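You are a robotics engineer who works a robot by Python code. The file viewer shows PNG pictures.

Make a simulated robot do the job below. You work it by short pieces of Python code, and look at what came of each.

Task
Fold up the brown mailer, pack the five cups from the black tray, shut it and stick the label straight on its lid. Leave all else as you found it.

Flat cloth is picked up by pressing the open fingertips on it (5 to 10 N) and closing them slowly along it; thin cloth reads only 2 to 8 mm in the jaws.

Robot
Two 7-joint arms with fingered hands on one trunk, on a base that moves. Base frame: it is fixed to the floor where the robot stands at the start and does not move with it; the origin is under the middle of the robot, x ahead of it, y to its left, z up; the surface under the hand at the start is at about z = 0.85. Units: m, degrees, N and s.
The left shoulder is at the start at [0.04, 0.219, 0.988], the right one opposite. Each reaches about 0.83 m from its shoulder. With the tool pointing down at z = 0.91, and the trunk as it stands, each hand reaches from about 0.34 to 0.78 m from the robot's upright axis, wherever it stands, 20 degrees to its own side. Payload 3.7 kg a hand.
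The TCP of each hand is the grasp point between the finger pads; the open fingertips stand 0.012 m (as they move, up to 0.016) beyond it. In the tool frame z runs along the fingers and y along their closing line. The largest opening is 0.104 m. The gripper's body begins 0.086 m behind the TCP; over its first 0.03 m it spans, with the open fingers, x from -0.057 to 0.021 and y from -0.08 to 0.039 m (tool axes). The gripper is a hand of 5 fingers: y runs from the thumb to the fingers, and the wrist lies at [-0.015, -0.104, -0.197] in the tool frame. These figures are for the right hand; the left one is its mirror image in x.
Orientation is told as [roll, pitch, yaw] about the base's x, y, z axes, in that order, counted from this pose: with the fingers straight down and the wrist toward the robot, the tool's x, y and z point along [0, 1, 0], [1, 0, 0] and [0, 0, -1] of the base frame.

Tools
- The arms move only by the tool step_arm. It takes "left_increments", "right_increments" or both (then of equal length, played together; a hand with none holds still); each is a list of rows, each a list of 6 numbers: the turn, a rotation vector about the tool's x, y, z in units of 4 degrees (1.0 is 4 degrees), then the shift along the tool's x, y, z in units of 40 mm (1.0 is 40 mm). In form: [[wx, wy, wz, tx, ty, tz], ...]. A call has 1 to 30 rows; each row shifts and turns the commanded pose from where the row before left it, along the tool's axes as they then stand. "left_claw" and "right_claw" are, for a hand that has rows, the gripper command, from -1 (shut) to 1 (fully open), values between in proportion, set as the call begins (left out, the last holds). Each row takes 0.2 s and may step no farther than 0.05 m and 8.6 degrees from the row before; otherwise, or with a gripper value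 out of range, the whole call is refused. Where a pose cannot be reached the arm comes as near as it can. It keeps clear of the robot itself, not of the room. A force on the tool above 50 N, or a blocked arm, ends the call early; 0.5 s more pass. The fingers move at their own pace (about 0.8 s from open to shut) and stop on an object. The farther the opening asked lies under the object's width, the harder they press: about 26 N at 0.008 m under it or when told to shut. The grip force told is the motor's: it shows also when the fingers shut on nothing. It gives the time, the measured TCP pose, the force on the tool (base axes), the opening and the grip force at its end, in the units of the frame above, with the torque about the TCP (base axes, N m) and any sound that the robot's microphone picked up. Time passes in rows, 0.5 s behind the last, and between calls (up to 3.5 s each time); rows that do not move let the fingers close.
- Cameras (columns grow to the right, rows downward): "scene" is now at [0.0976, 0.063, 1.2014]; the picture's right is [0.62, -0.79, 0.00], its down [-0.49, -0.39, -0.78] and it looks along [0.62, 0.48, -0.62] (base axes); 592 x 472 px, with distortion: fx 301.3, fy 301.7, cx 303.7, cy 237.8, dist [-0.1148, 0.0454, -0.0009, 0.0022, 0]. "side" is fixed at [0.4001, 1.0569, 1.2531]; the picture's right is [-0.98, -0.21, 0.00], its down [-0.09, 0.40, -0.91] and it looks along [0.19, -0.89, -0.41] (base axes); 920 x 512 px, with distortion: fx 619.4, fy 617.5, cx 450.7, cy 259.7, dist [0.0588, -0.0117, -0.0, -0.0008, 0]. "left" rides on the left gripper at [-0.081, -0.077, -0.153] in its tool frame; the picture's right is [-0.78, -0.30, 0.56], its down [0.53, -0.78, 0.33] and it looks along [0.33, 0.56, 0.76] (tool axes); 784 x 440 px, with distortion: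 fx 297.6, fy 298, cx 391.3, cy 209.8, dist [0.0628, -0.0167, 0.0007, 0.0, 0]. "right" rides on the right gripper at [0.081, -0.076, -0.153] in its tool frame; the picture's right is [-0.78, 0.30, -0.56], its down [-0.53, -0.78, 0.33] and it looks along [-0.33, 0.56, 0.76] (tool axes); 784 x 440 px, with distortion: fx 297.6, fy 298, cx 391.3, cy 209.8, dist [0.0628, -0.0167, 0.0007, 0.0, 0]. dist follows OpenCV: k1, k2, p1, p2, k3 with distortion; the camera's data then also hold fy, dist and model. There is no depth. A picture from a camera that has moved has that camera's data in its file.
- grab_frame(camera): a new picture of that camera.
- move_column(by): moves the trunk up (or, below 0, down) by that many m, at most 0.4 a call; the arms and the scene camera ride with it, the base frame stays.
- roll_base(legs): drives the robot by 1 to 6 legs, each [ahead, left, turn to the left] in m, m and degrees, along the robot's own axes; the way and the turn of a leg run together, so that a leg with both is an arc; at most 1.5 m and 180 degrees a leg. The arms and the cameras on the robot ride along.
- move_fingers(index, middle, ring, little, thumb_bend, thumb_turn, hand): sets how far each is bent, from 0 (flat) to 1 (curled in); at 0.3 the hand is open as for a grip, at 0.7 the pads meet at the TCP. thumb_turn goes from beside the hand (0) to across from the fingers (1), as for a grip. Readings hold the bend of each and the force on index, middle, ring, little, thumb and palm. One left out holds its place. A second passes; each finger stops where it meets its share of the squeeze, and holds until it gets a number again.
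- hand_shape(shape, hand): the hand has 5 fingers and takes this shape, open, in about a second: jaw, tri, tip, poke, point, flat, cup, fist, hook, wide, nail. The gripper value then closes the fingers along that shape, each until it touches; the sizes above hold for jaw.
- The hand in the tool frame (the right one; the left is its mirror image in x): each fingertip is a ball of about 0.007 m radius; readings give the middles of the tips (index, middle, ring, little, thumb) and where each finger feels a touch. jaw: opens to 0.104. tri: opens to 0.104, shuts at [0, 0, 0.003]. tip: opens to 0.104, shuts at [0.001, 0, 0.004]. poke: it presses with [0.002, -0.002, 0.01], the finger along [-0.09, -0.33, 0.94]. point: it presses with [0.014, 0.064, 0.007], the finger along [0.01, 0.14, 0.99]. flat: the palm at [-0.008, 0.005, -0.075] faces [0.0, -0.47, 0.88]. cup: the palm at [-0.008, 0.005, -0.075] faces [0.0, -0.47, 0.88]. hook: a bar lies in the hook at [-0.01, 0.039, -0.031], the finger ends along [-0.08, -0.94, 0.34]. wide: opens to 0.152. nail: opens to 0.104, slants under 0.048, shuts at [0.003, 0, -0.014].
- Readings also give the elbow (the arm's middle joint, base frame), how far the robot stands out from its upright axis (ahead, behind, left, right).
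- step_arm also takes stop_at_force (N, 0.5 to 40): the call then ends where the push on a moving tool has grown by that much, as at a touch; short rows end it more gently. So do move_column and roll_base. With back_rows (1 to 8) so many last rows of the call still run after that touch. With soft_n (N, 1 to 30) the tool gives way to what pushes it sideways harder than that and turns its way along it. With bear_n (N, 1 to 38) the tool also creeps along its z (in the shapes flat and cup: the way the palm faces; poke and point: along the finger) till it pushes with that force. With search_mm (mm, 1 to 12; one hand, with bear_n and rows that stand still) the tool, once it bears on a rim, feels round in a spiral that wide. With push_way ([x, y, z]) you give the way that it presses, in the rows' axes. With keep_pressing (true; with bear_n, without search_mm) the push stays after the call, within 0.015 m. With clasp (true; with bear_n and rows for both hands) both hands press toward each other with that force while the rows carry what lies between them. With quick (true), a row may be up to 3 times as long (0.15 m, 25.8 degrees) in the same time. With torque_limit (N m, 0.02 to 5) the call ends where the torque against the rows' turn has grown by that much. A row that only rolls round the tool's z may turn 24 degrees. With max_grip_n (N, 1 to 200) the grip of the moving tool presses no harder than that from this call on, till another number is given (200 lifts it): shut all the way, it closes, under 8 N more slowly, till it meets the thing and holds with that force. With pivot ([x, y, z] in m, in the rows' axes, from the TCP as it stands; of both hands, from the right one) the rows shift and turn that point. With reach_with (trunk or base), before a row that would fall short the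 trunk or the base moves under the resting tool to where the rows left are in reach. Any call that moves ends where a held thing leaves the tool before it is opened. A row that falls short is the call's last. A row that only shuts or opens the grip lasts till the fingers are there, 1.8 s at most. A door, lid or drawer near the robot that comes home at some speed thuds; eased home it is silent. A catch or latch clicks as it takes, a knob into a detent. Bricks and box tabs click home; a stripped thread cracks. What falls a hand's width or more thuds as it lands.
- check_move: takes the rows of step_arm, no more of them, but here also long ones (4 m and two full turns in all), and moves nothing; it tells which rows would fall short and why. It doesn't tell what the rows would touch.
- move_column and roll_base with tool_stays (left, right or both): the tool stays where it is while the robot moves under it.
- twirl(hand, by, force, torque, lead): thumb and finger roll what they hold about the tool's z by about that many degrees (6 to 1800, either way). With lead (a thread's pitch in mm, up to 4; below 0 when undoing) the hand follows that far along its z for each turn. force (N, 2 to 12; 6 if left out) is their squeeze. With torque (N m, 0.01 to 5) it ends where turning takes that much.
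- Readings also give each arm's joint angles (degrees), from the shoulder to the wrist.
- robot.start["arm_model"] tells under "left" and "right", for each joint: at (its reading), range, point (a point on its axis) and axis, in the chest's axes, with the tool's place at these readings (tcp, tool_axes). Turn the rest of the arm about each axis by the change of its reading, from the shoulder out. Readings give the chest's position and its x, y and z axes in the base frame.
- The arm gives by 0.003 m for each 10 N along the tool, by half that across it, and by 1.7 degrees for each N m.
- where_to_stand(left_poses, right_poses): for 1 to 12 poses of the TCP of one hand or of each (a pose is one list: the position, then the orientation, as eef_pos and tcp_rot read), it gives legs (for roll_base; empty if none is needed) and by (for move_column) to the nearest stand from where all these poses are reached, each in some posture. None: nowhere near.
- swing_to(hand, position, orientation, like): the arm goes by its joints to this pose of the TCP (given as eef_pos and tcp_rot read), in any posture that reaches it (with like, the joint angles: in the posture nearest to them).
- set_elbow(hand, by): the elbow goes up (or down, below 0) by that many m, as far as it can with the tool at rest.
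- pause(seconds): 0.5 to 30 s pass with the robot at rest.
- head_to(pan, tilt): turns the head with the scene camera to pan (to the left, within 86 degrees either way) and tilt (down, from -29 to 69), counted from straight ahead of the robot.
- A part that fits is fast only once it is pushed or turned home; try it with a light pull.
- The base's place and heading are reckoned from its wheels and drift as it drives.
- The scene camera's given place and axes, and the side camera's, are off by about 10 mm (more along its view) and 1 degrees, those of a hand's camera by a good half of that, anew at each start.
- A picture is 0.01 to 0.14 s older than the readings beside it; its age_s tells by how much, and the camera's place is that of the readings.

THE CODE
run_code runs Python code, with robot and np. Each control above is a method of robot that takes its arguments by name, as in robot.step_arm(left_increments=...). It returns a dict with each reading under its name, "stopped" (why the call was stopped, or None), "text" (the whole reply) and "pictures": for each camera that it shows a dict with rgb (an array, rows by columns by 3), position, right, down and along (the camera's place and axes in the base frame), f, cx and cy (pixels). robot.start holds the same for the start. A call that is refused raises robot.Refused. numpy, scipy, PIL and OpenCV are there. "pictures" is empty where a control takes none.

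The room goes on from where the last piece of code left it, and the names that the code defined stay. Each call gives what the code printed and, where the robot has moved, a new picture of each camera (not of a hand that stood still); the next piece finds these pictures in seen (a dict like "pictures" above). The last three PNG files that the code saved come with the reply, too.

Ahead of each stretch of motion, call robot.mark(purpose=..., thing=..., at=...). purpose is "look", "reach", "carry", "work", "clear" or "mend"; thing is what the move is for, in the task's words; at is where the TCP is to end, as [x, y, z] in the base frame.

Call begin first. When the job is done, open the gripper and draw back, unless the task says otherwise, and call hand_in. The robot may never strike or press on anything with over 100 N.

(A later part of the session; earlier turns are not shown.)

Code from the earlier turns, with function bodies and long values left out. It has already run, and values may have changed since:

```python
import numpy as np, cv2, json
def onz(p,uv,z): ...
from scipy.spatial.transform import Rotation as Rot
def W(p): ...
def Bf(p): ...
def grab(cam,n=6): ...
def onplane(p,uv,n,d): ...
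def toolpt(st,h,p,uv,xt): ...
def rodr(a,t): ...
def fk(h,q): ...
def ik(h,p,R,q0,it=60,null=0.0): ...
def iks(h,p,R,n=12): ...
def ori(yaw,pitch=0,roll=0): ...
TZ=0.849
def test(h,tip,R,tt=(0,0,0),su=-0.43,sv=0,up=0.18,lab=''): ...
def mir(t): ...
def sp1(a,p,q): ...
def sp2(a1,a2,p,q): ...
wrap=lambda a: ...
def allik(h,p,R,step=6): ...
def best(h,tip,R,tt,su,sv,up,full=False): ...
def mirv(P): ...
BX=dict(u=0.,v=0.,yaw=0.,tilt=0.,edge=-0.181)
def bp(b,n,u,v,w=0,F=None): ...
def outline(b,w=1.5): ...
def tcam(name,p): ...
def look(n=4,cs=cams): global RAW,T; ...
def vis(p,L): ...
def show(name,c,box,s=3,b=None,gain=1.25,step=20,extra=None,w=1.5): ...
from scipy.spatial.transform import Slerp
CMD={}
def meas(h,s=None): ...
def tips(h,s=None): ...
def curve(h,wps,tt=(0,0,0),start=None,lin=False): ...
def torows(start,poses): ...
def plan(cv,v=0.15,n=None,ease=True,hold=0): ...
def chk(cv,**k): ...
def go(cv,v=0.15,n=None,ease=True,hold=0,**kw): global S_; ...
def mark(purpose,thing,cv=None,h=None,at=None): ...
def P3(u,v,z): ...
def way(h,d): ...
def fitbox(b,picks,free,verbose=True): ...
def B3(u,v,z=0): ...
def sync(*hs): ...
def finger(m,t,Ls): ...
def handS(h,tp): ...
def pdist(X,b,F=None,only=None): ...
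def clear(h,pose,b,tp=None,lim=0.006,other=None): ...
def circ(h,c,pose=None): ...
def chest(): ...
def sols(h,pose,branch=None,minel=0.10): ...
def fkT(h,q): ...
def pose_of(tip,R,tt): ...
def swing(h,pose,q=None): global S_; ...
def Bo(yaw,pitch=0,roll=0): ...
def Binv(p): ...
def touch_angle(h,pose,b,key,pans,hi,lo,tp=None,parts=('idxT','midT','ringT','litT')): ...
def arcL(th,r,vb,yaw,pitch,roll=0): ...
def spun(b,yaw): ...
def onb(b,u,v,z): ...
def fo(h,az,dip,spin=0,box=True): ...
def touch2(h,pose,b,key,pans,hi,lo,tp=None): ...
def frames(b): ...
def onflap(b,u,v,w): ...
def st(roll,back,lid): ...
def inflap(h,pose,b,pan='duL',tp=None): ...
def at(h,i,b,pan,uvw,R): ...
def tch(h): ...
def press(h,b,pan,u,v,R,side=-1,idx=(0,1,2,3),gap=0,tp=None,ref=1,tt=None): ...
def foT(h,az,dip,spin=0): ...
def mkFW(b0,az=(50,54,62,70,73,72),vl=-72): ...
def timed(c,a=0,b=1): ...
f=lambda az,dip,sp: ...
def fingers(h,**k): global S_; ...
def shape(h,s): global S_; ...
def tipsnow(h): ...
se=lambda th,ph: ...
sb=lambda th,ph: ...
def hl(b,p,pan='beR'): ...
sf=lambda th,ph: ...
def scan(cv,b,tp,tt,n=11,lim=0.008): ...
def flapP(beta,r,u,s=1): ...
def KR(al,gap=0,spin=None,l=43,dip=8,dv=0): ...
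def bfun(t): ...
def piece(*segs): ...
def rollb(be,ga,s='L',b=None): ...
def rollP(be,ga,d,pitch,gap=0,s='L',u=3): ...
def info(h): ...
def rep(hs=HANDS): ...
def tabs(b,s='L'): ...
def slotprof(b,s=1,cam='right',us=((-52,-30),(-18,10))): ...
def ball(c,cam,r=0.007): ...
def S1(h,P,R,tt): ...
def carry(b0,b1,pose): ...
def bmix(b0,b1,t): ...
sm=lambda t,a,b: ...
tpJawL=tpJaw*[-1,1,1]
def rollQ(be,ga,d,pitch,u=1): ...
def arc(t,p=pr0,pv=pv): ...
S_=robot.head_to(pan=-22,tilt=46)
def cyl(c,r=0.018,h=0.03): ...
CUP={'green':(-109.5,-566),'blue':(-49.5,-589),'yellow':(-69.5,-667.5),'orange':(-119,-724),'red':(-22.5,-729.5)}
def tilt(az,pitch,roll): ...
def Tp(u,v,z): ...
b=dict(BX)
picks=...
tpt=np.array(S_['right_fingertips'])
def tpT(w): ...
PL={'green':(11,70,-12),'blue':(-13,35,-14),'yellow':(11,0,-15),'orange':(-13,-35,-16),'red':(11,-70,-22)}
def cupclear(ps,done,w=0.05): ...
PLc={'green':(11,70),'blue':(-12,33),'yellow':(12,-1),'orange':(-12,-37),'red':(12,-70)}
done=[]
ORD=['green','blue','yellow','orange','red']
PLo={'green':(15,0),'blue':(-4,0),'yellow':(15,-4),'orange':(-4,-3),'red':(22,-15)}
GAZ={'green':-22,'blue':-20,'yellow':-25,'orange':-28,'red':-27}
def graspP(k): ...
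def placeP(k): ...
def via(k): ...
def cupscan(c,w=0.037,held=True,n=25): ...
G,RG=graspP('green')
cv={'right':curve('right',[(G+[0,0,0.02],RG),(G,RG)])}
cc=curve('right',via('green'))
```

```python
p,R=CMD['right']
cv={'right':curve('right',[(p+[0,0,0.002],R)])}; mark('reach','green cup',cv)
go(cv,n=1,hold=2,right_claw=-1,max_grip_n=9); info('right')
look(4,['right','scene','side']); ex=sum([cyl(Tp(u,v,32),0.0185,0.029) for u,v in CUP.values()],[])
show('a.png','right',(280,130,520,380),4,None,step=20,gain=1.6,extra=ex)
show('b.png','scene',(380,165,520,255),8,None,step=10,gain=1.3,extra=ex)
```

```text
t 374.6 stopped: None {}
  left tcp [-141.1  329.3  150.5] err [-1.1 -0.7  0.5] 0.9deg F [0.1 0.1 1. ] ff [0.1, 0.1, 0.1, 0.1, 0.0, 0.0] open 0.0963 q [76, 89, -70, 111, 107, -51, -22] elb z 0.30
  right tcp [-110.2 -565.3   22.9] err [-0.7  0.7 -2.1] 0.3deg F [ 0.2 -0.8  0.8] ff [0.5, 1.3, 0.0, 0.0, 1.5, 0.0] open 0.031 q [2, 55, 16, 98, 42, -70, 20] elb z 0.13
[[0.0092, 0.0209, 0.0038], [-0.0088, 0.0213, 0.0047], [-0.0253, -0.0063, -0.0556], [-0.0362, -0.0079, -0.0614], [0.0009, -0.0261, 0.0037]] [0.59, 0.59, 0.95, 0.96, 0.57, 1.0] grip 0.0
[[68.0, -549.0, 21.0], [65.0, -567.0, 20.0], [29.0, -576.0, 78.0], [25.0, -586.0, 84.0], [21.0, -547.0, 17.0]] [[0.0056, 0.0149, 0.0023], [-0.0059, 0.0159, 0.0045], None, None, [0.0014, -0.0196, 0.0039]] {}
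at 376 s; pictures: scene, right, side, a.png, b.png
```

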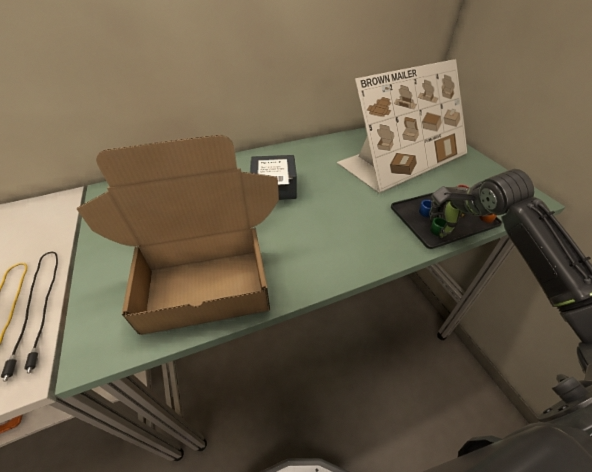

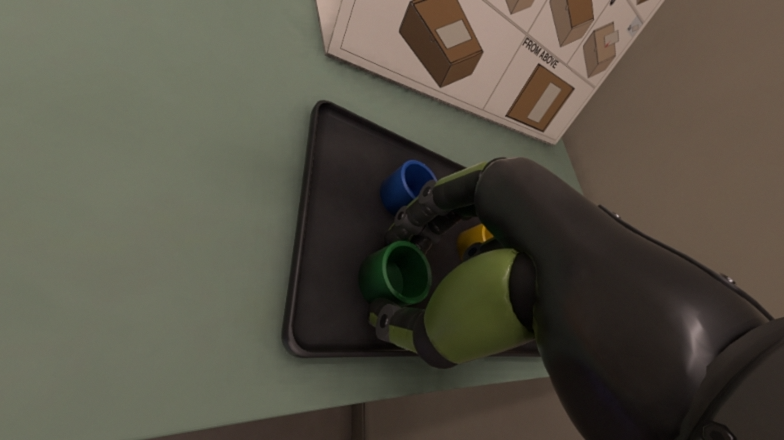

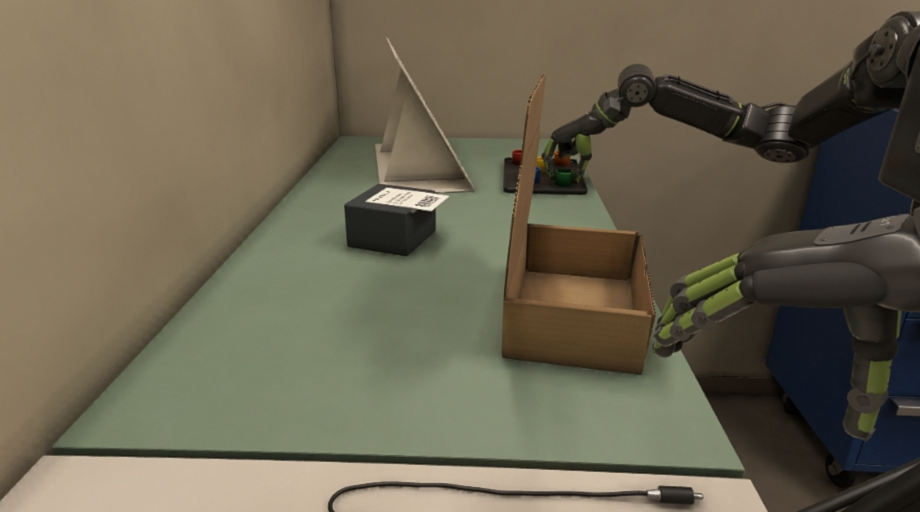

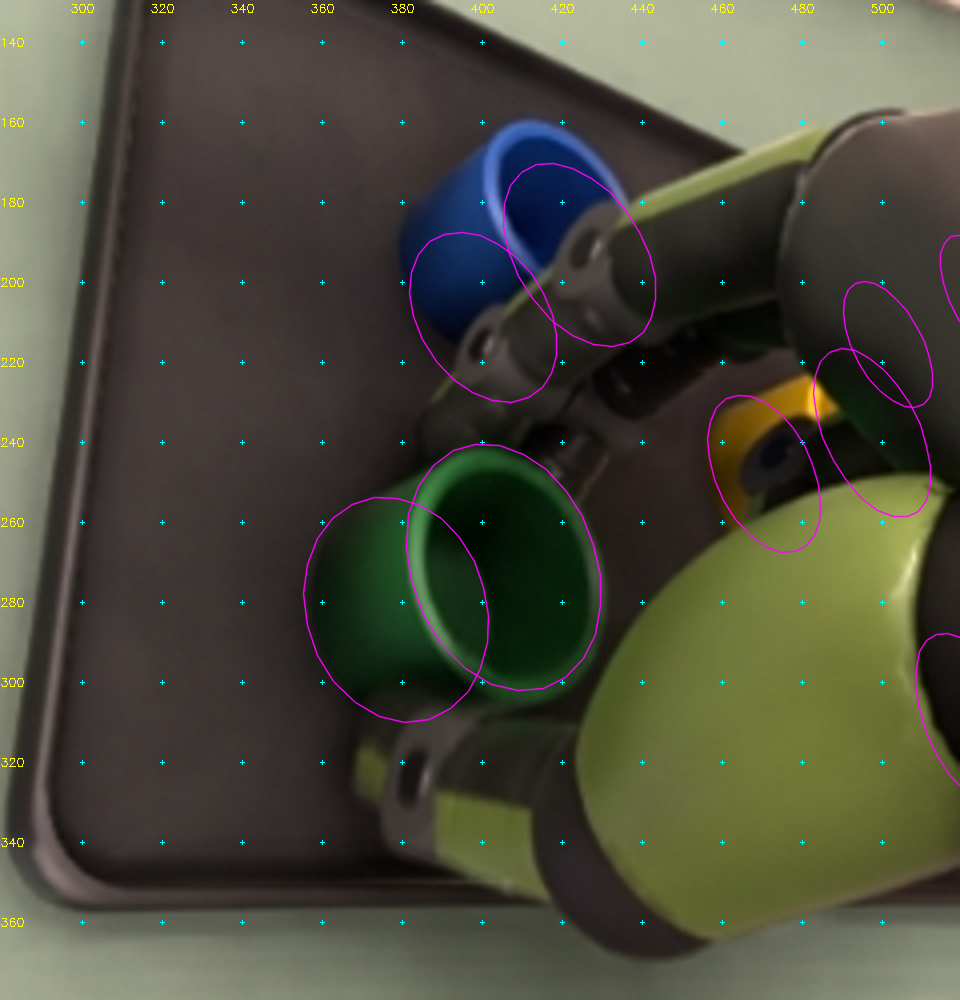

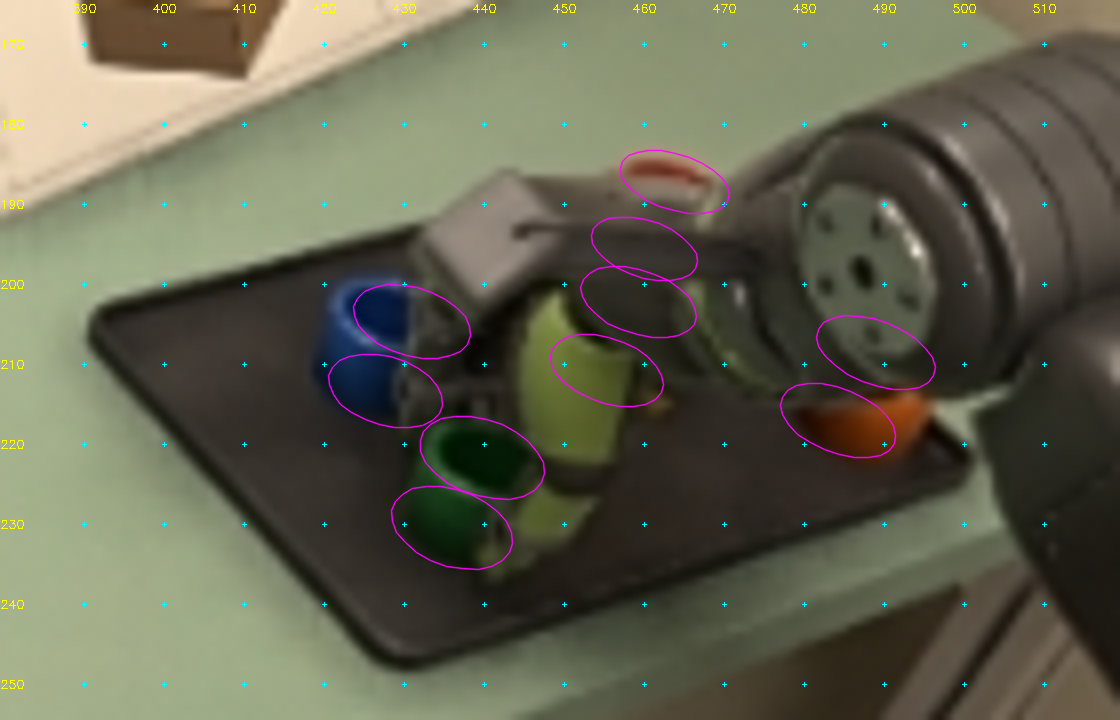

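```python
def carrycup(k):
    cv={'right':curve('right',via(k))}; mark('carry',k+' cup',cv)
    go(cv,v=0.2); info('right')
carrycup('green')
look(6,['right','scene','side']); ex=sum([cyl(Tp(u,v,32),0.0185,0.029) for k,(u,v) in CUP.items() if k!='green'],[])
show('a.png','right',(250,100,550,400),3.2,BX,step=20,gain=1.6,extra=cyl(B3(*PLc['green'],32),0.0185,0.029))
show('b.png','scene',(410,175,510,245),11,None,step=10,gain=1.2,extra=ex)
show('c.png','side',(490,135,590,200),10,None,step=10,gain=1.3,extra=ex)
```

```text
t 381.4 stopped: None {}
  left tcp [-140.9  331.8  149.8] err [-0.9  1.8 -0.2] 0.5deg F [-0.   0.4 -0.1] ff [0.1, 0.0, 0.0, 0.0, 0.0, 0.1] open 0.0963 q [76, 90, -70, 111, 107, -51, -22] elb z 0.30
  right tcp [-47.   55.3  22.3] err [-1.3 -0.7 -2. ] 0.3deg F [ 0.4 -0.1 -0.6] ff [3.1, 4.2, 0.0, 0.0, 6.4, 0.0] open 0.03 q [60, 4, -70, 89, 20, -88, 65] elb z 0.15
[[0.0095, 0.0196, 0.0039], [-0.0082, 0.0196, 0.0044], [-0.0243, -0.0043, -0.0663], [-0.0367, -0.0061, -0.0699], [-0.0001, -0.0251, 0.0024]] [0.6, 0.6, 1.0, 1.0, 0.57, 1.0] grip 6.5
[[27.0, 83.0, 20.0], [31.0, 66.0, 20.0], [7.0, 43.0, 88.0], [8.0, 30.0, 91.0], [-14.0, 63.0, 18.0]] [[0.0055, 0.0154, 0.0034], [-0.0059, 0.0152, 0.0031], None, None, [0.0006, -0.0189, 0.0025]] {}
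at 384 s; pictures: scene, right, side, a.png, b.png, c.png
```

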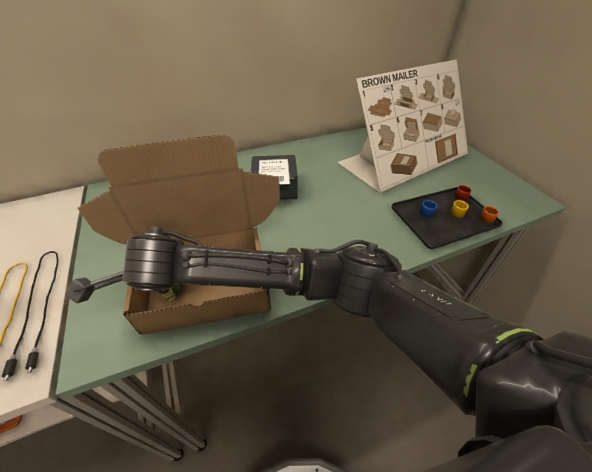

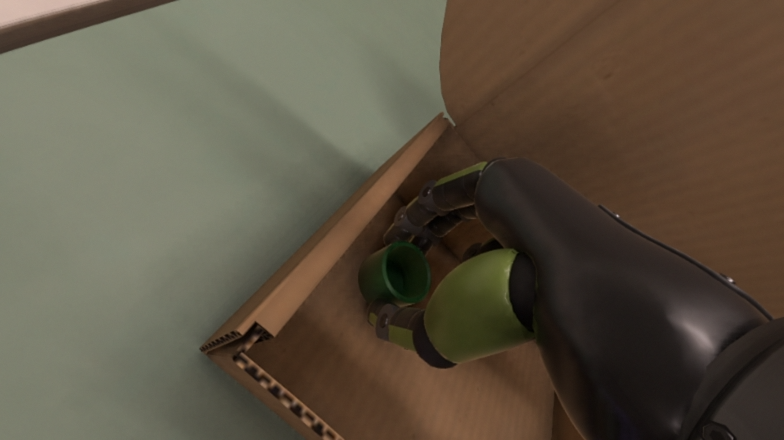

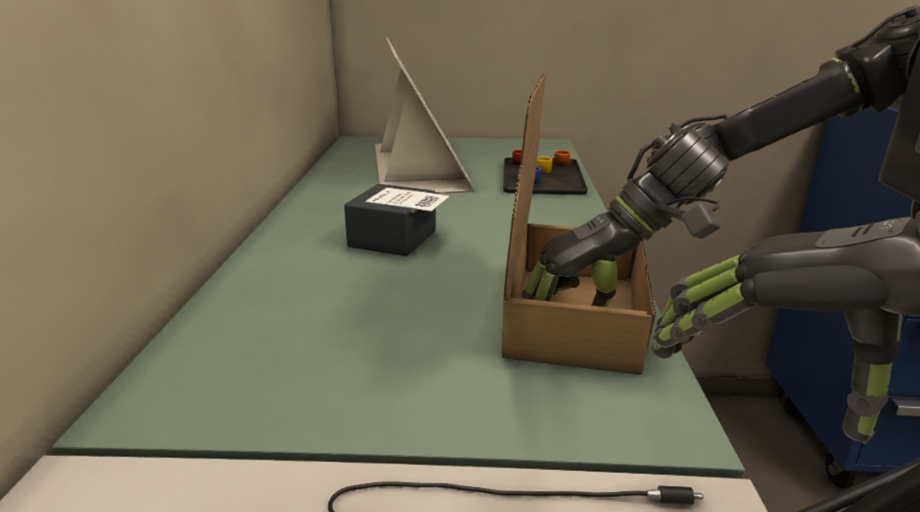

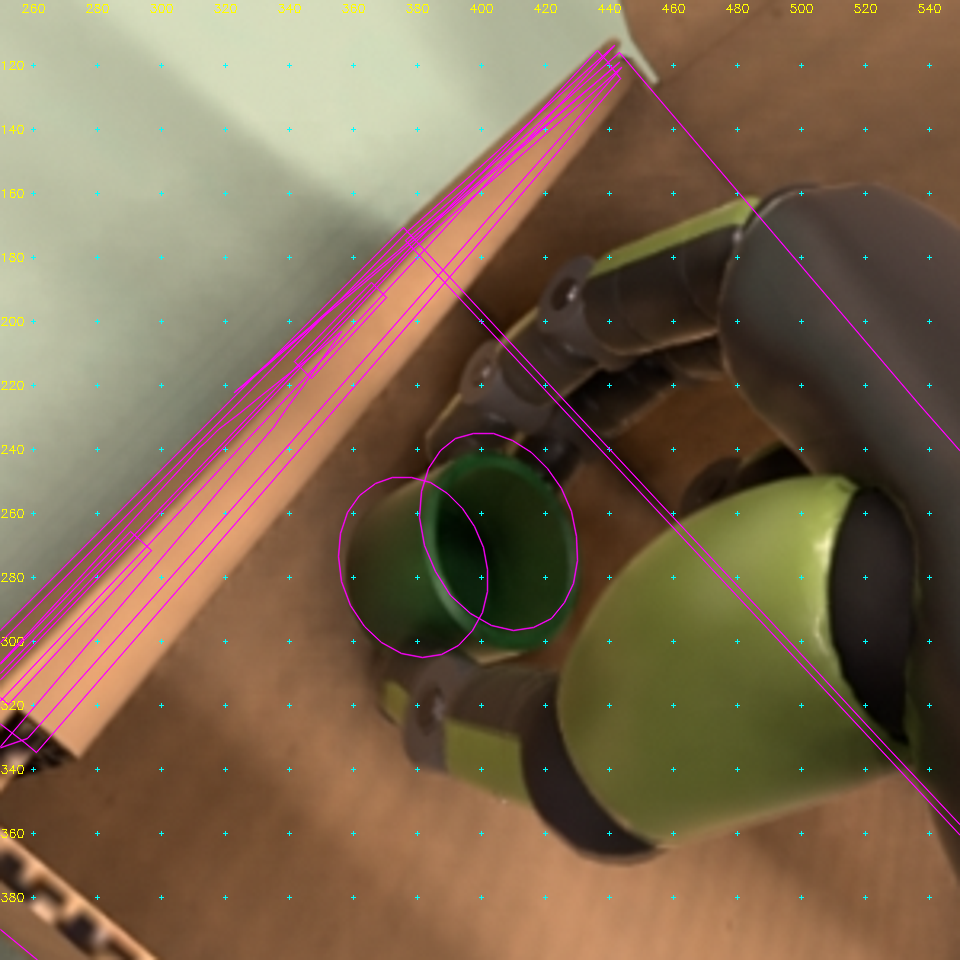

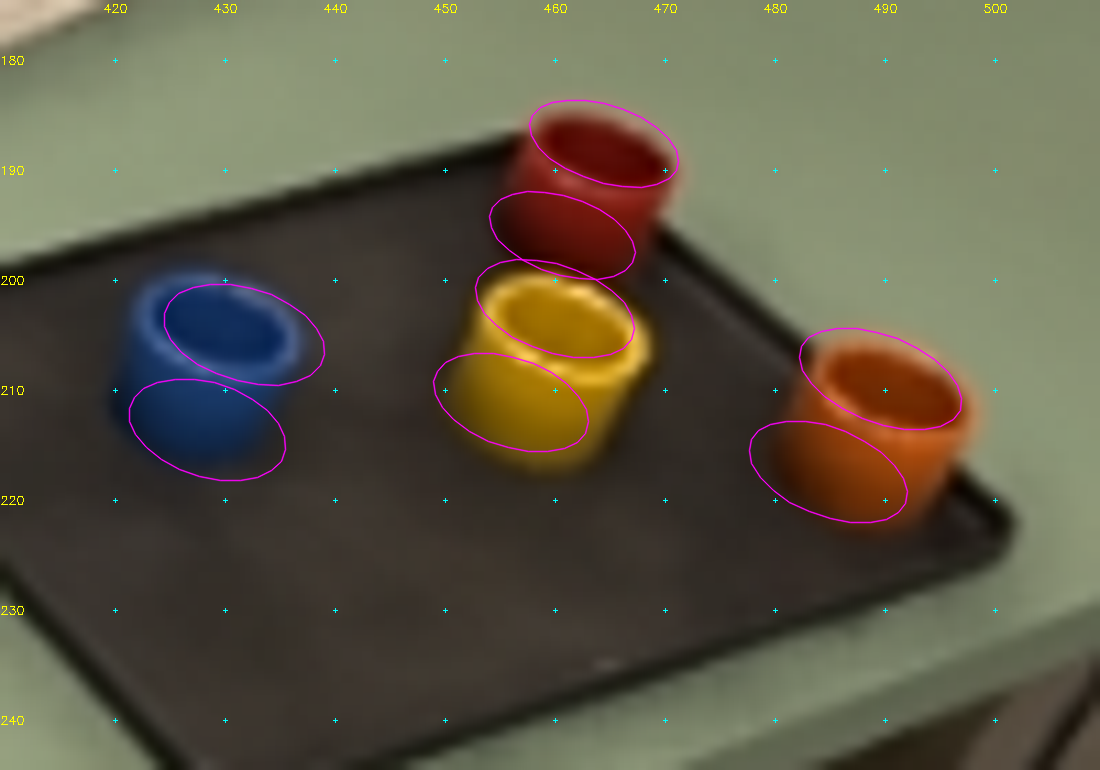

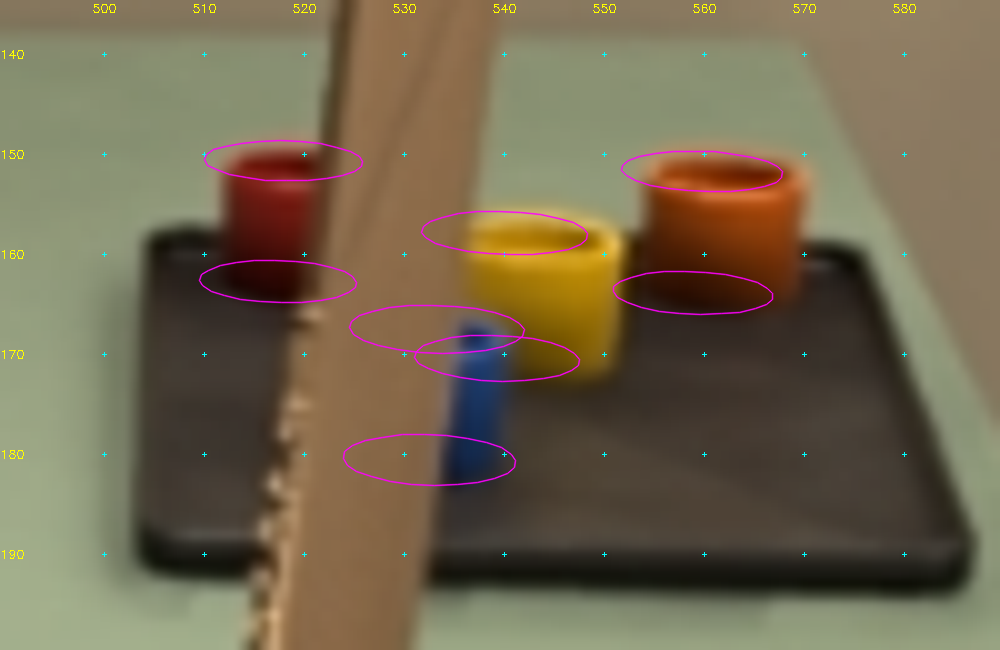

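```python
for k,uv in {'blue':(429.0,204.3),'yellow':(460.8,204.3),'red':(464.3,188.4),'orange':(490.6,210.0)}.items():
    P=onz(T['scene'],np.array([uv]),TZ+0.032)[0]; CUP[k]=(P[0]*1e3,P[1]*1e3); print(k,np.round(CUP[k],1))
PT={'green':5,'blue':4,'yellow':4,'orange':0,'red':4}
def graspP(k): u,v=CUP[k]; return Tp(u,v,25.5),tilt(GAZ[k],PT[k],PLo[k][1])
def placeP(k): u,v=PLc[k]; return B3(u,v,26.3),tilt(BX['yaw']+PLo[k][0],PT[k],PLo[k][1])
PLc={'green':(9,69),'blue':(-13,31),'yellow':(12,-3),'orange':(-12,-39),'red':(12,-72)}
def back(k,k2):
    u,v=PLc[k]; P,R=CMD['right']; G,RG=graspP(k2); Rm=Slerp([0,1],Rot.from_matrix([R,RG]))
    w=[(B3(u-1,v,55),R)]
    w+=[(B3(u-10,v-30,98),R)] if v>-50 else [(B3(u-8,v-8,98),R)]
    return curve('right',w+[(B3(-24,-190,104),Rm(0.25).as_matrix()),(G+[-0.004,0.055,0.055],Rm(0.92).as_matrix()),(G+[0,0.003,0.026],RG),(G,RG)])
def release_reach(k,k2):
    c=back(k,k2); print(cupscan(c,0.053,False)); r=chk({'right':c},v=0.2)
    if 'every row is in reach' not in r['text']: return
    p=CMD['right']; mark('clear',k+' cup',at=p[0]); go({'right':(lambda t:p,0.001)},n=1,right_claw=0.02)
    cv={'right':c}; mark('reach',k2+' cup',cv); go(cv,v=0.2); info('right')
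    look(4,['right','scene']); ex=sum([cyl(Tp(u,v,32),0.0185,0.029) for kk,(u,v) in CUP.items() if ORD.index(kk)>=ORD.index(k2)],[])
    show('a.png','right',(280,150,520,380),3.5,None,step=20,gain=1.6,extra=ex)
    show('b.png','scene',(110,215,290,345),5,BX,step=20,extra=sum([cyl(B3(*PLc[kk],32),0.0185,0.029) for kk in ORD[:ORD.index(k2)]],[]))
release_reach('green','blue')
```

```text
blue [ -45.1 -583.7]
yellow [ -76.2 -664.2]
red [ -25.7 -725.9]
orange [-123.5 -723. ]
{'thbT/base': 7, 'mid/back': 5, 'mid/lid': 7}
rows 21 every row is in reach
right fingertips at the last pose, as now bent (base frame): [[0.528, -0.236, 0.871], [0.525, -0.253, 0.871], [0.493, -0.264, 0.94], [0.489, -0.276, 0.944], [0.482, -0.237, 0.869]]
t 387.2 stopped: None {}
  left tcp [-140.9  331.7  149.8] err [-0.9  1.7 -0.2] 0.5deg F [-0.8 -0.5 -0.4] ff [0.1, 0.1, 0.1, 0.0, 0.0, 0.0] open 0.0963 q [76, 90, -70, 111, 107, -51, -22] elb z 0.30
  right tcp [-47.   55.2  22.1] err [-1.3 -0.8 -2.2] 0.3deg F [ 1.  -1.1  0.7] ff [0.1, 0.1, 0.0, 0.1, 0.0, 0.0] open 0.0531 q [60, 4, -70, 89, 20, -88, 65] elb z 0.15
t 392.0 stopped: None {}
  left tcp [-140.2  330.2  148.9] err [-0.2  0.2 -1.1] 0.5deg F [-0.8 -1.4 -0.3] ff [0.0, 0.0, 0.1, 0.0, 0.0, 0.0] open 0.0963 q [76, 90, -70, 111, 108, -51, -22] elb z 0.30
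  right tcp [ -46.5 -582.7   26. ] err [-1.4  1.1  0.5] 0.5deg F [ 0.1 -0.   0.1] ff [0.0, 0.0, 0.1, 0.0, 0.0, 0.0] open 0.0531 q [41, 74, -43, 80, 61, -50, 28] elb z 0.24
[[0.0084, 0.0327, 0.0035], [-0.0088, 0.0338, 0.004], [-0.0243, -0.0072, -0.056], [-0.0368, -0.0079, -0.0622], [-0.0001, -0.0353, 0.003]] [0.5, 0.49, 0.95, 0.96, 0.49, 1.0] grip 0.0
[[145.0, -558.0, 25.0], [143.0, -576.0, 24.0], [96.0, -583.0, 81.0], [93.0, -595.0, 87.0], [77.0, -554.0, 21.0]] None {}
at 393 s; pictures: scene, right, side, a.png, b.png
```

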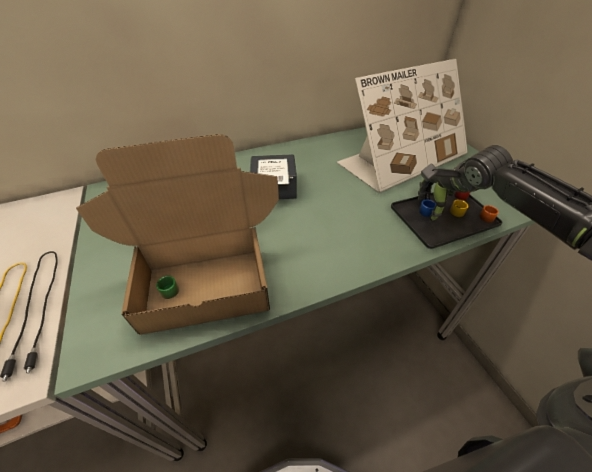

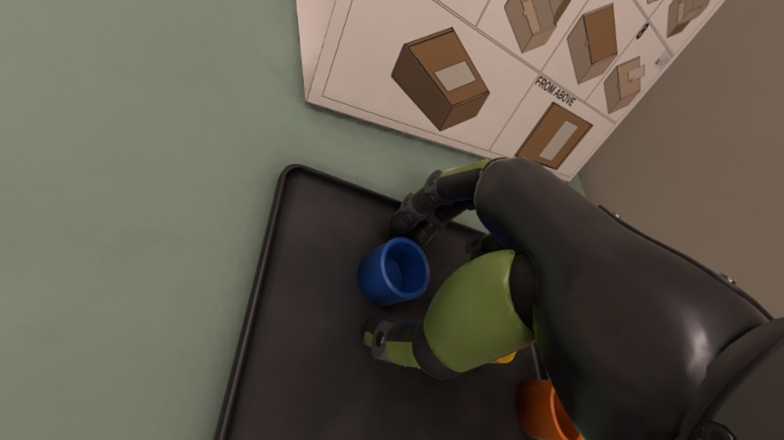

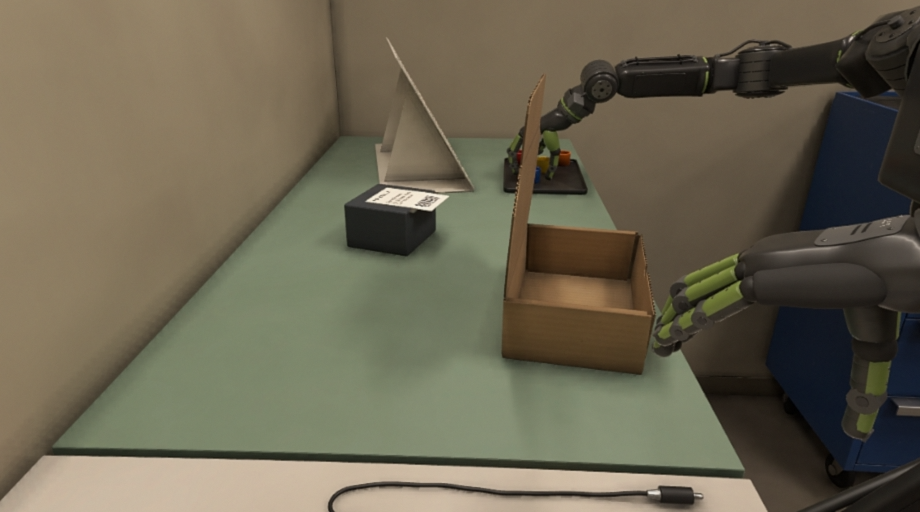

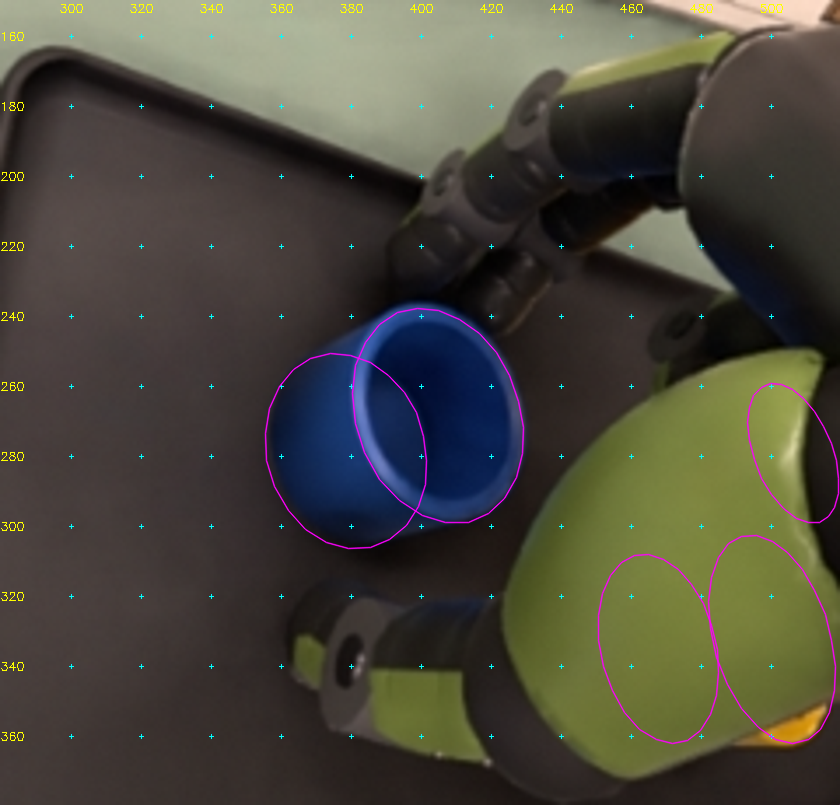

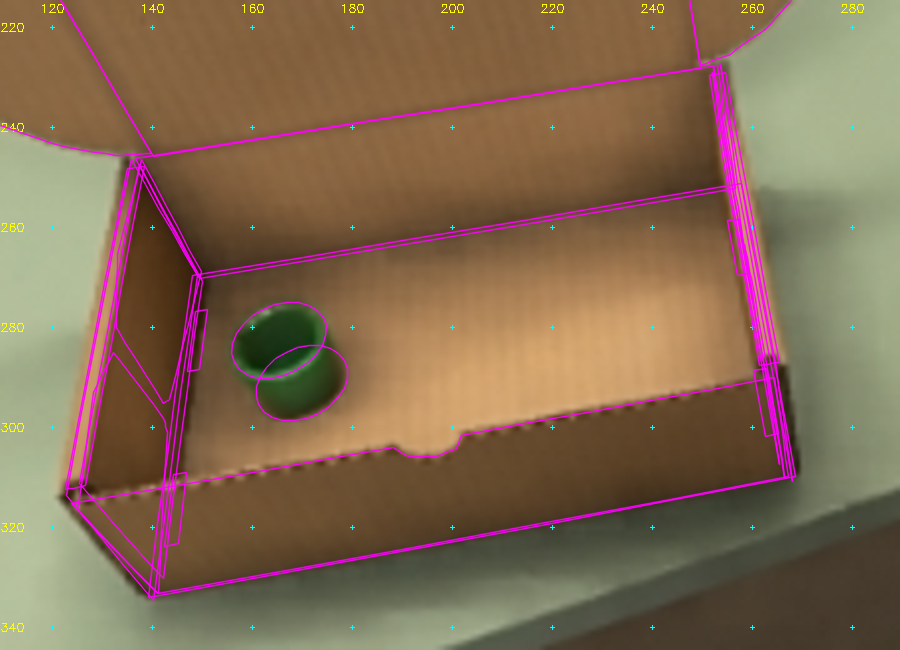

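```python
ZP=[28.3]
def placeP(k): u,v=PLc[k]; return B3(u+2,v,ZP[0]),tilt(BX['yaw']+PLo[k][0],PT[k],PLo[k][1])
def via(k):
    u,v=PLc[k]; P,R=placeP(k); u+=2; G,RG=CMD['right']; Rm=Slerp([0,1],Rot.from_matrix([RG,R]))
    w=[(G+[0,0.004,0.034],RG),(G+[-0.005,0.07,0.07],Rm(0.1).as_matrix()),(B3(-22,-215,118),Rm(0.7).as_matrix())]
    if v>-50: w+=[(B3(u-8,v-42,118),R),(B3(u-1,v-5,82),R)]
    else: w+=[(B3(u-8,v-22,119),R),(B3(u-1,v-2,87),R)]
    return w+[(B3(u,v,52),R),(P,R)]
def grip_carry(k):
    ZP[0]=(meas('right')[0][2]-TZ)*1e3+2.0
    c=curve('right',via(k)); print(cupscan(c)); r=chk({'right':c},v=0.2)
    if 'every row is in reach' not in r['text']: return False
    p=CMD['right']; mark('reach',k+' cup',at=p[0]); go({'right':(lambda t:p,0.001)},n=1,hold=3,right_claw=-1,max_grip_n=10)
    if not 0.026<S_['right_opening']<0.036 or S_['stopped']: info('right'); return False
    cv={'right':c}; mark('carry',k+' cup',cv); go(cv,v=0.2); info('right')
    return not S_['stopped'] and 0.026<S_['right_opening']<0.036 and abs(S_['right_ft_force'][2])<8
if grip_carry('blue'): release_reach('blue','yellow')
```

```text
{}
rows 20 every row is in reach
right fingertips at the last pose, as now bent (base frame): [[0.42, 0.358, 0.875], [0.419, 0.34, 0.875], [0.373, 0.328, 0.932], [0.371, 0.316, 0.938], [0.351, 0.354, 0.872]]
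t 398.1 stopped: None {}
  left tcp [-140.3  330.3  148.9] err [-0.3  0.3 -1.1] 0.5deg F [ 0.1  0.4 -0.7] ff [0.1, 0.1, 0.0, 0.0, 0.1, 0.0] open 0.0963 q [76, 90, -70, 111, 108, -51, -22] elb z 0.30
  right tcp [ -45.1 -583.    26.9] err [0.1 0.7 1.4] 0.5deg F [-0.2 -0.2  0.5] ff [4.2, 4.6, 0.0, 0.1, 8.4, 0.0] open 0.0293 q [41, 74, -43, 80, 60, -50, 28] elb z 0.23
t 403.4 stopped: None {}
  left tcp [-141.   331.5  149.2] err [-1.   1.5 -0.8] 0.5deg F [ 0.2 -0.  -1. ] ff [0.0, 0.1, 0.0, 0.0, 0.1, 0.0] open 0.0963 q [76, 90, -70, 111, 108, -51, -22] elb z 0.30
  right tcp [-74.6  17.5  26. ] err [-0.9 -3.5 -2. ] 0.3deg F [-0.2  0.1  0.3] ff [4.9, 4.2, 0.0, 0.1, 8.4, 0.0] open 0.0291 q [77, 8, -91, 94, 37, -96, 99] elb z 0.23
[[0.009, 0.021, 0.0045], [-0.0087, 0.021, 0.004], [-0.0253, -0.0038, -0.0648], [-0.0374, -0.0054, -0.0701], [-0.0006, -0.0232, 0.0034]] [0.59, 0.59, 1.0, 1.0, 0.58, 1.0] grip 10.4
[[10.0, 35.0, 23.0], [9.0, 17.0, 23.0], [-21.0, 3.0, 90.0], [-24.0, -9.0, 96.0], [-34.0, 28.0, 21.0]] [[0.0064, 0.0168, 0.0029], [-0.0057, 0.0166, 0.0034], None, None, [-0.0001, -0.0182, 0.0025]] {}
{}
rows 21 every row is in reach
right fingertips at the last pose, as now bent (base frame): [[0.511, -0.323, 0.871], [0.506, -0.34, 0.873], [0.474, -0.343, 0.941], [0.469, -0.353, 0.946], [0.466, -0.32, 0.87]]
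t 405.6 stopped: None {}
  left tcp [-140.9  331.5  149.2] err [-0.9  1.5 -0.8] 0.5deg F [-0.4  0.4 -0.5] ff [0.0, 0.0, 0.0, 0.0, 0.0, 0.0] open 0.0963 q [76, 90, -70, 111, 108, -51, -22] elb z 0.30
  right tcp [-74.6  17.5  26. ] err [-0.9 -3.5 -2. ] 0.3deg F [ 0.2  0.1 -0.5] ff [0.0, 0.0, 0.1, 0.1, 0.0, 0.0] open 0.0533 q [77, 7, -91, 94, 37, -96, 99] elb z 0.23
t 411.1 stopped: None {}
  left tcp [-140.8  330.   149.5] err [-0.8 -0.  -0.5] 0.5deg F [-0.   0.5 -1.2] ff [0.1, 0.0, 0.0, 0.0, 0.0, 0.0] open 0.0963 q [75, 90, -70, 111, 108, -50, -22] elb z 0.31
  right tcp [ -74.9 -664.7   26. ] err [ 1.3 -0.6  0.5] 0.1deg F [-0.1  0.2 -0.3] ff [0.1, 0.1, 0.0, 0.1, 0.0, 0.1] open 0.0533 q [69, 80, -81, 72, 69, -40, 27] elb z 0.28
[[0.0093, 0.0326, 0.0037], [-0.0089, 0.0341, 0.0048], [-0.0257, -0.0074, -0.0551], [-0.0369, -0.008, -0.0618], [0.0005, -0.0348, 0.0036]] [0.5, 0.49, 0.95, 0.96, 0.49, 1.0] grip 0.1
[[130.0, -646.0, 24.0], [127.0, -664.0, 24.0], [79.0, -664.0, 82.0], [76.0, -674.0, 89.0], [63.0, -637.0, 20.0]] None {}
at 412 s; pictures: scene, right, side, a.png, b.png
```

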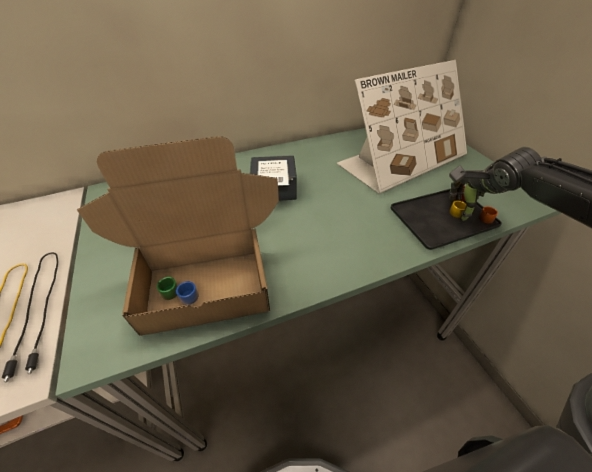

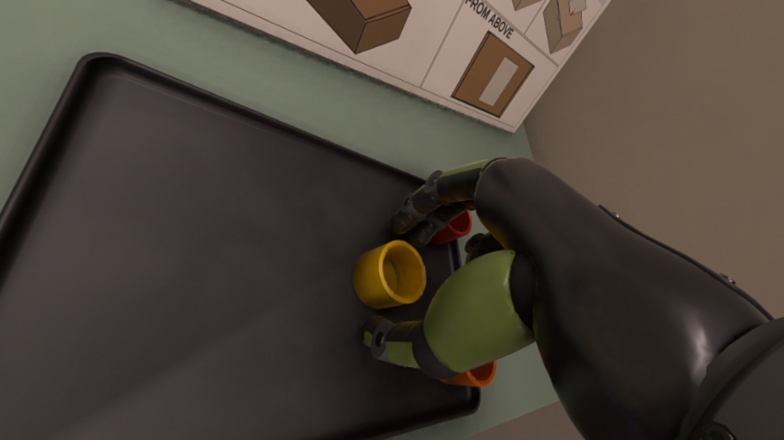

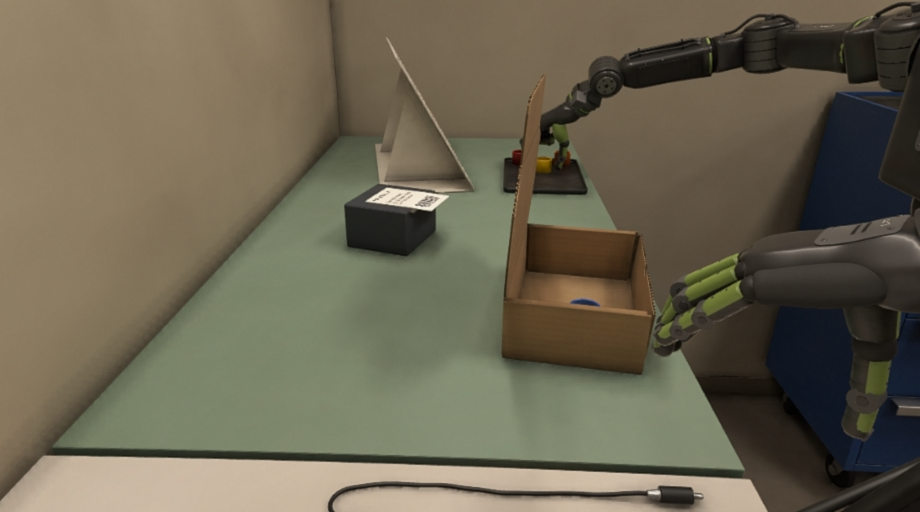

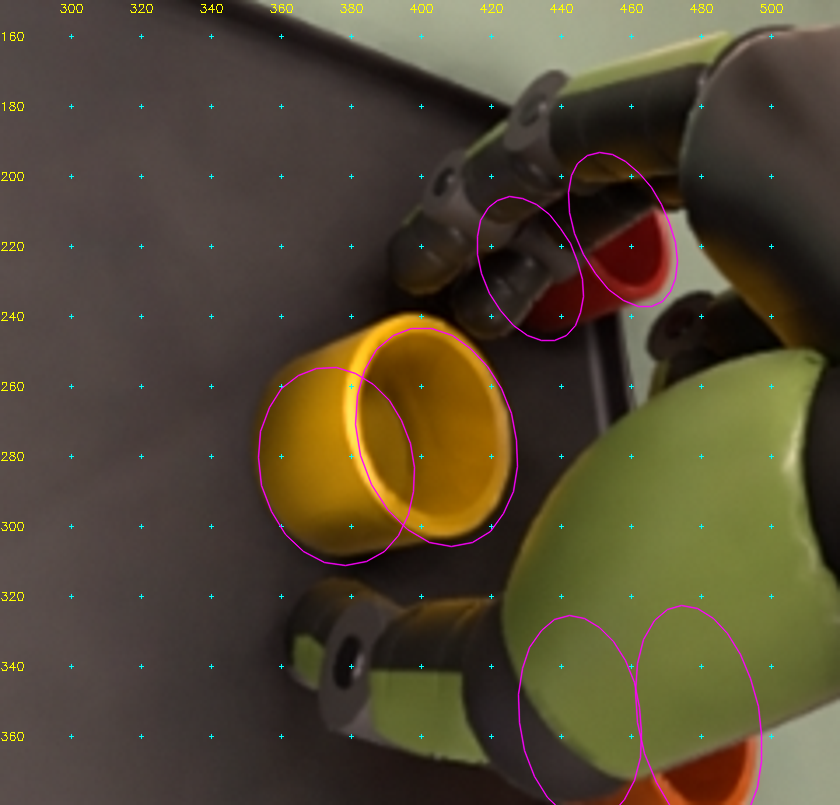

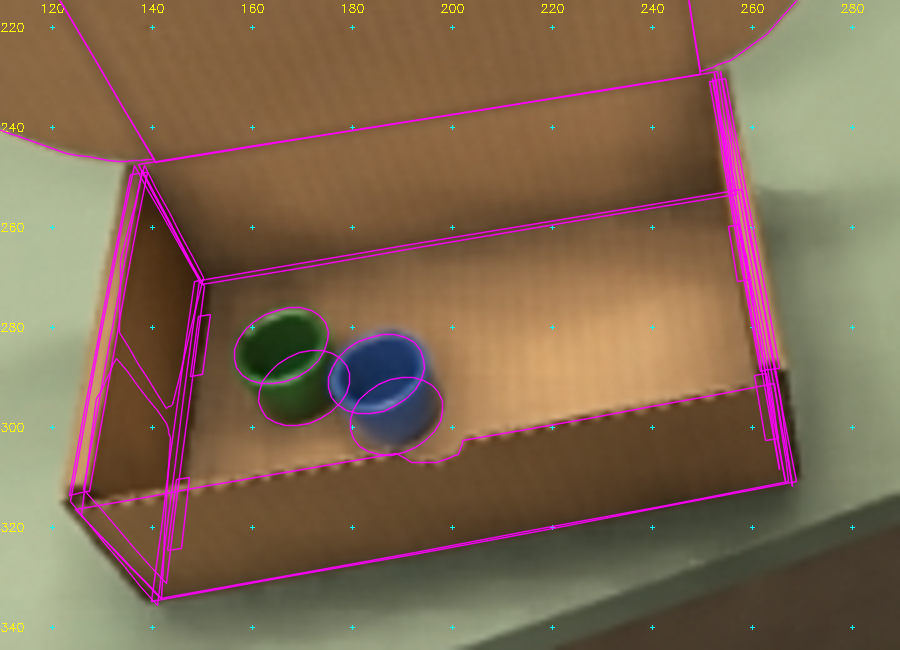

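```python
PLc.update(blue=(-11,28.5),yellow=(12,-5),orange=(-13,-39),red=(12,-72))
if grip_carry('yellow'): release_reach('yellow','orange')
```

```text
{'mid/lid': 4, 'mid/back': 6}
rows 21 every row is in reach
right fingertips at the last pose, as now bent (base frame): [[0.441, 0.333, 0.875], [0.446, 0.315, 0.876], [0.406, 0.292, 0.933], [0.408, 0.281, 0.941], [0.378, 0.306, 0.872]]
t 416.6 stopped: None {}
  left tcp [-140.7  330.   149.5] err [-0.7 -0.  -0.5] 0.5deg F [-0.7 -0.1  1. ] ff [0.0, 0.0, 0.0, 0.0, 0.0, 0.0] open 0.0963 q [75, 90, -70, 111, 108, -50, -22] elb z 0.31
  right tcp [ -74.7 -664.2   25.9] err [ 1.5 -0.1  0.4] 0.1deg F [-0.2  0.1  0. ] ff [3.9, 5.2, 0.1, 0.0, 8.8, 0.1] open 0.0286 q [69, 80, -81, 72, 69, -40, 27] elb z 0.28
t 421.4 stopped: None {}
  left tcp [-140.6  330.8  148.5] err [-0.6  0.8 -1.5] 0.6deg F [-0.2  1.   0.2] ff [0.1, 0.0, 0.0, 0.1, 0.0, 0.0] open 0.0963 q [75, 90, -70, 111, 108, -51, -22] elb z 0.30
  right tcp [-56.4 -15.9  27. ] err [-1.7  2.7 -1. ] 0.2deg F [ 0.1 -0.1  1. ] ff [4.1, 4.5, 0.1, 0.0, 8.2, 0.0] open 0.0286 q [78, 18, -91, 99, 37, -82, 79] elb z 0.24
[[0.0082, 0.021, 0.0041], [-0.0091, 0.0193, 0.0035], [-0.0251, -0.0035, -0.0649], [-0.0365, -0.0048, -0.0692], [0.0004, -0.0244, 0.0031]] [0.59, 0.61, 1.0, 1.0, 0.58, 1.0] grip 9.8
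[[30.0, 11.0, 24.0], [33.0, -6.0, 25.0], [10.0, -24.0, 93.0], [11.0, -36.0, 98.0], [-11.0, -9.0, 22.0]] [[0.007, 0.018, 0.0045], [-0.0073, 0.0141, 0.0037], None, None, [0.0024, -0.019, 0.0031]] {}
{'mid/back': 2, 'midT/back': 8, 'mid/lid': 4}
rows 22 every row is in reach
right fingertips at the last pose, as now bent (base frame): [[0.473, -0.391, 0.87], [0.465, -0.406, 0.871], [0.44, -0.41, 0.941], [0.435, -0.421, 0.946], [0.428, -0.382, 0.872]]
t 424.0 stopped: None {}
  left tcp [-140.6  330.8  148.7] err [-0.6  0.8 -1.3] 0.6deg F [ 0.5 -0.2 -0.4] ff [0.1, 0.0, 0.0, 0.1, 0.0, 0.0] open 0.0963 q [75, 90, -70, 111, 108, -51, -22] elb z 0.30
  right tcp [-54.7 -17.2  27.7] err [-0.   1.3 -0.3] 0.1deg F [ 0.5 -0.3  0. ] ff [0.0, 0.1, 0.0, 0.1, 0.0, 0.0] open 0.0528 q [78, 18, -91, 99, 37, -82, 79] elb z 0.24
t 429.0 stopped: None {}
  left tcp [-141.7  329.8  149.6] err [-1.7 -0.2 -0.4] 0.6deg F [-0.4 -0.4  0.8] ff [0.0, 0.0, 0.1, 0.0, 0.0, 0.1] open 0.0963 q [75, 89, -70, 111, 108, -50, -22] elb z 0.31
  right tcp [-123.7 -725.4   24.2] err [-0.2 -2.4 -1.3] 0.3deg F [-0.3  0.5  2.9] ff [0.1, 0.0, 0.1, 0.0, 2.5, 0.1] open 0.0533 q [69, 83, -82, 62, 84, -41, 11] elb z 0.29
[[0.0089, 0.0335, 0.0042], [-0.0096, 0.0345, 0.0045], [-0.0256, -0.0069, -0.0547], [-0.0356, -0.0078, -0.0614], [0.0, -0.035, 0.003]] [0.5, 0.5, 0.95, 0.96, 0.49, 1.0] grip 0.0
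[[92.0, -716.0, 20.0], [87.0, -734.0, 20.0], [44.0, -733.0, 80.0], [40.0, -742.0, 87.0], [25.0, -703.0, 21.0]] [None, None, None, None, [0.004, -0.0387, 0.0121]] {}
at 430 s; pictures: scene, right, side, a.png, b.png
```

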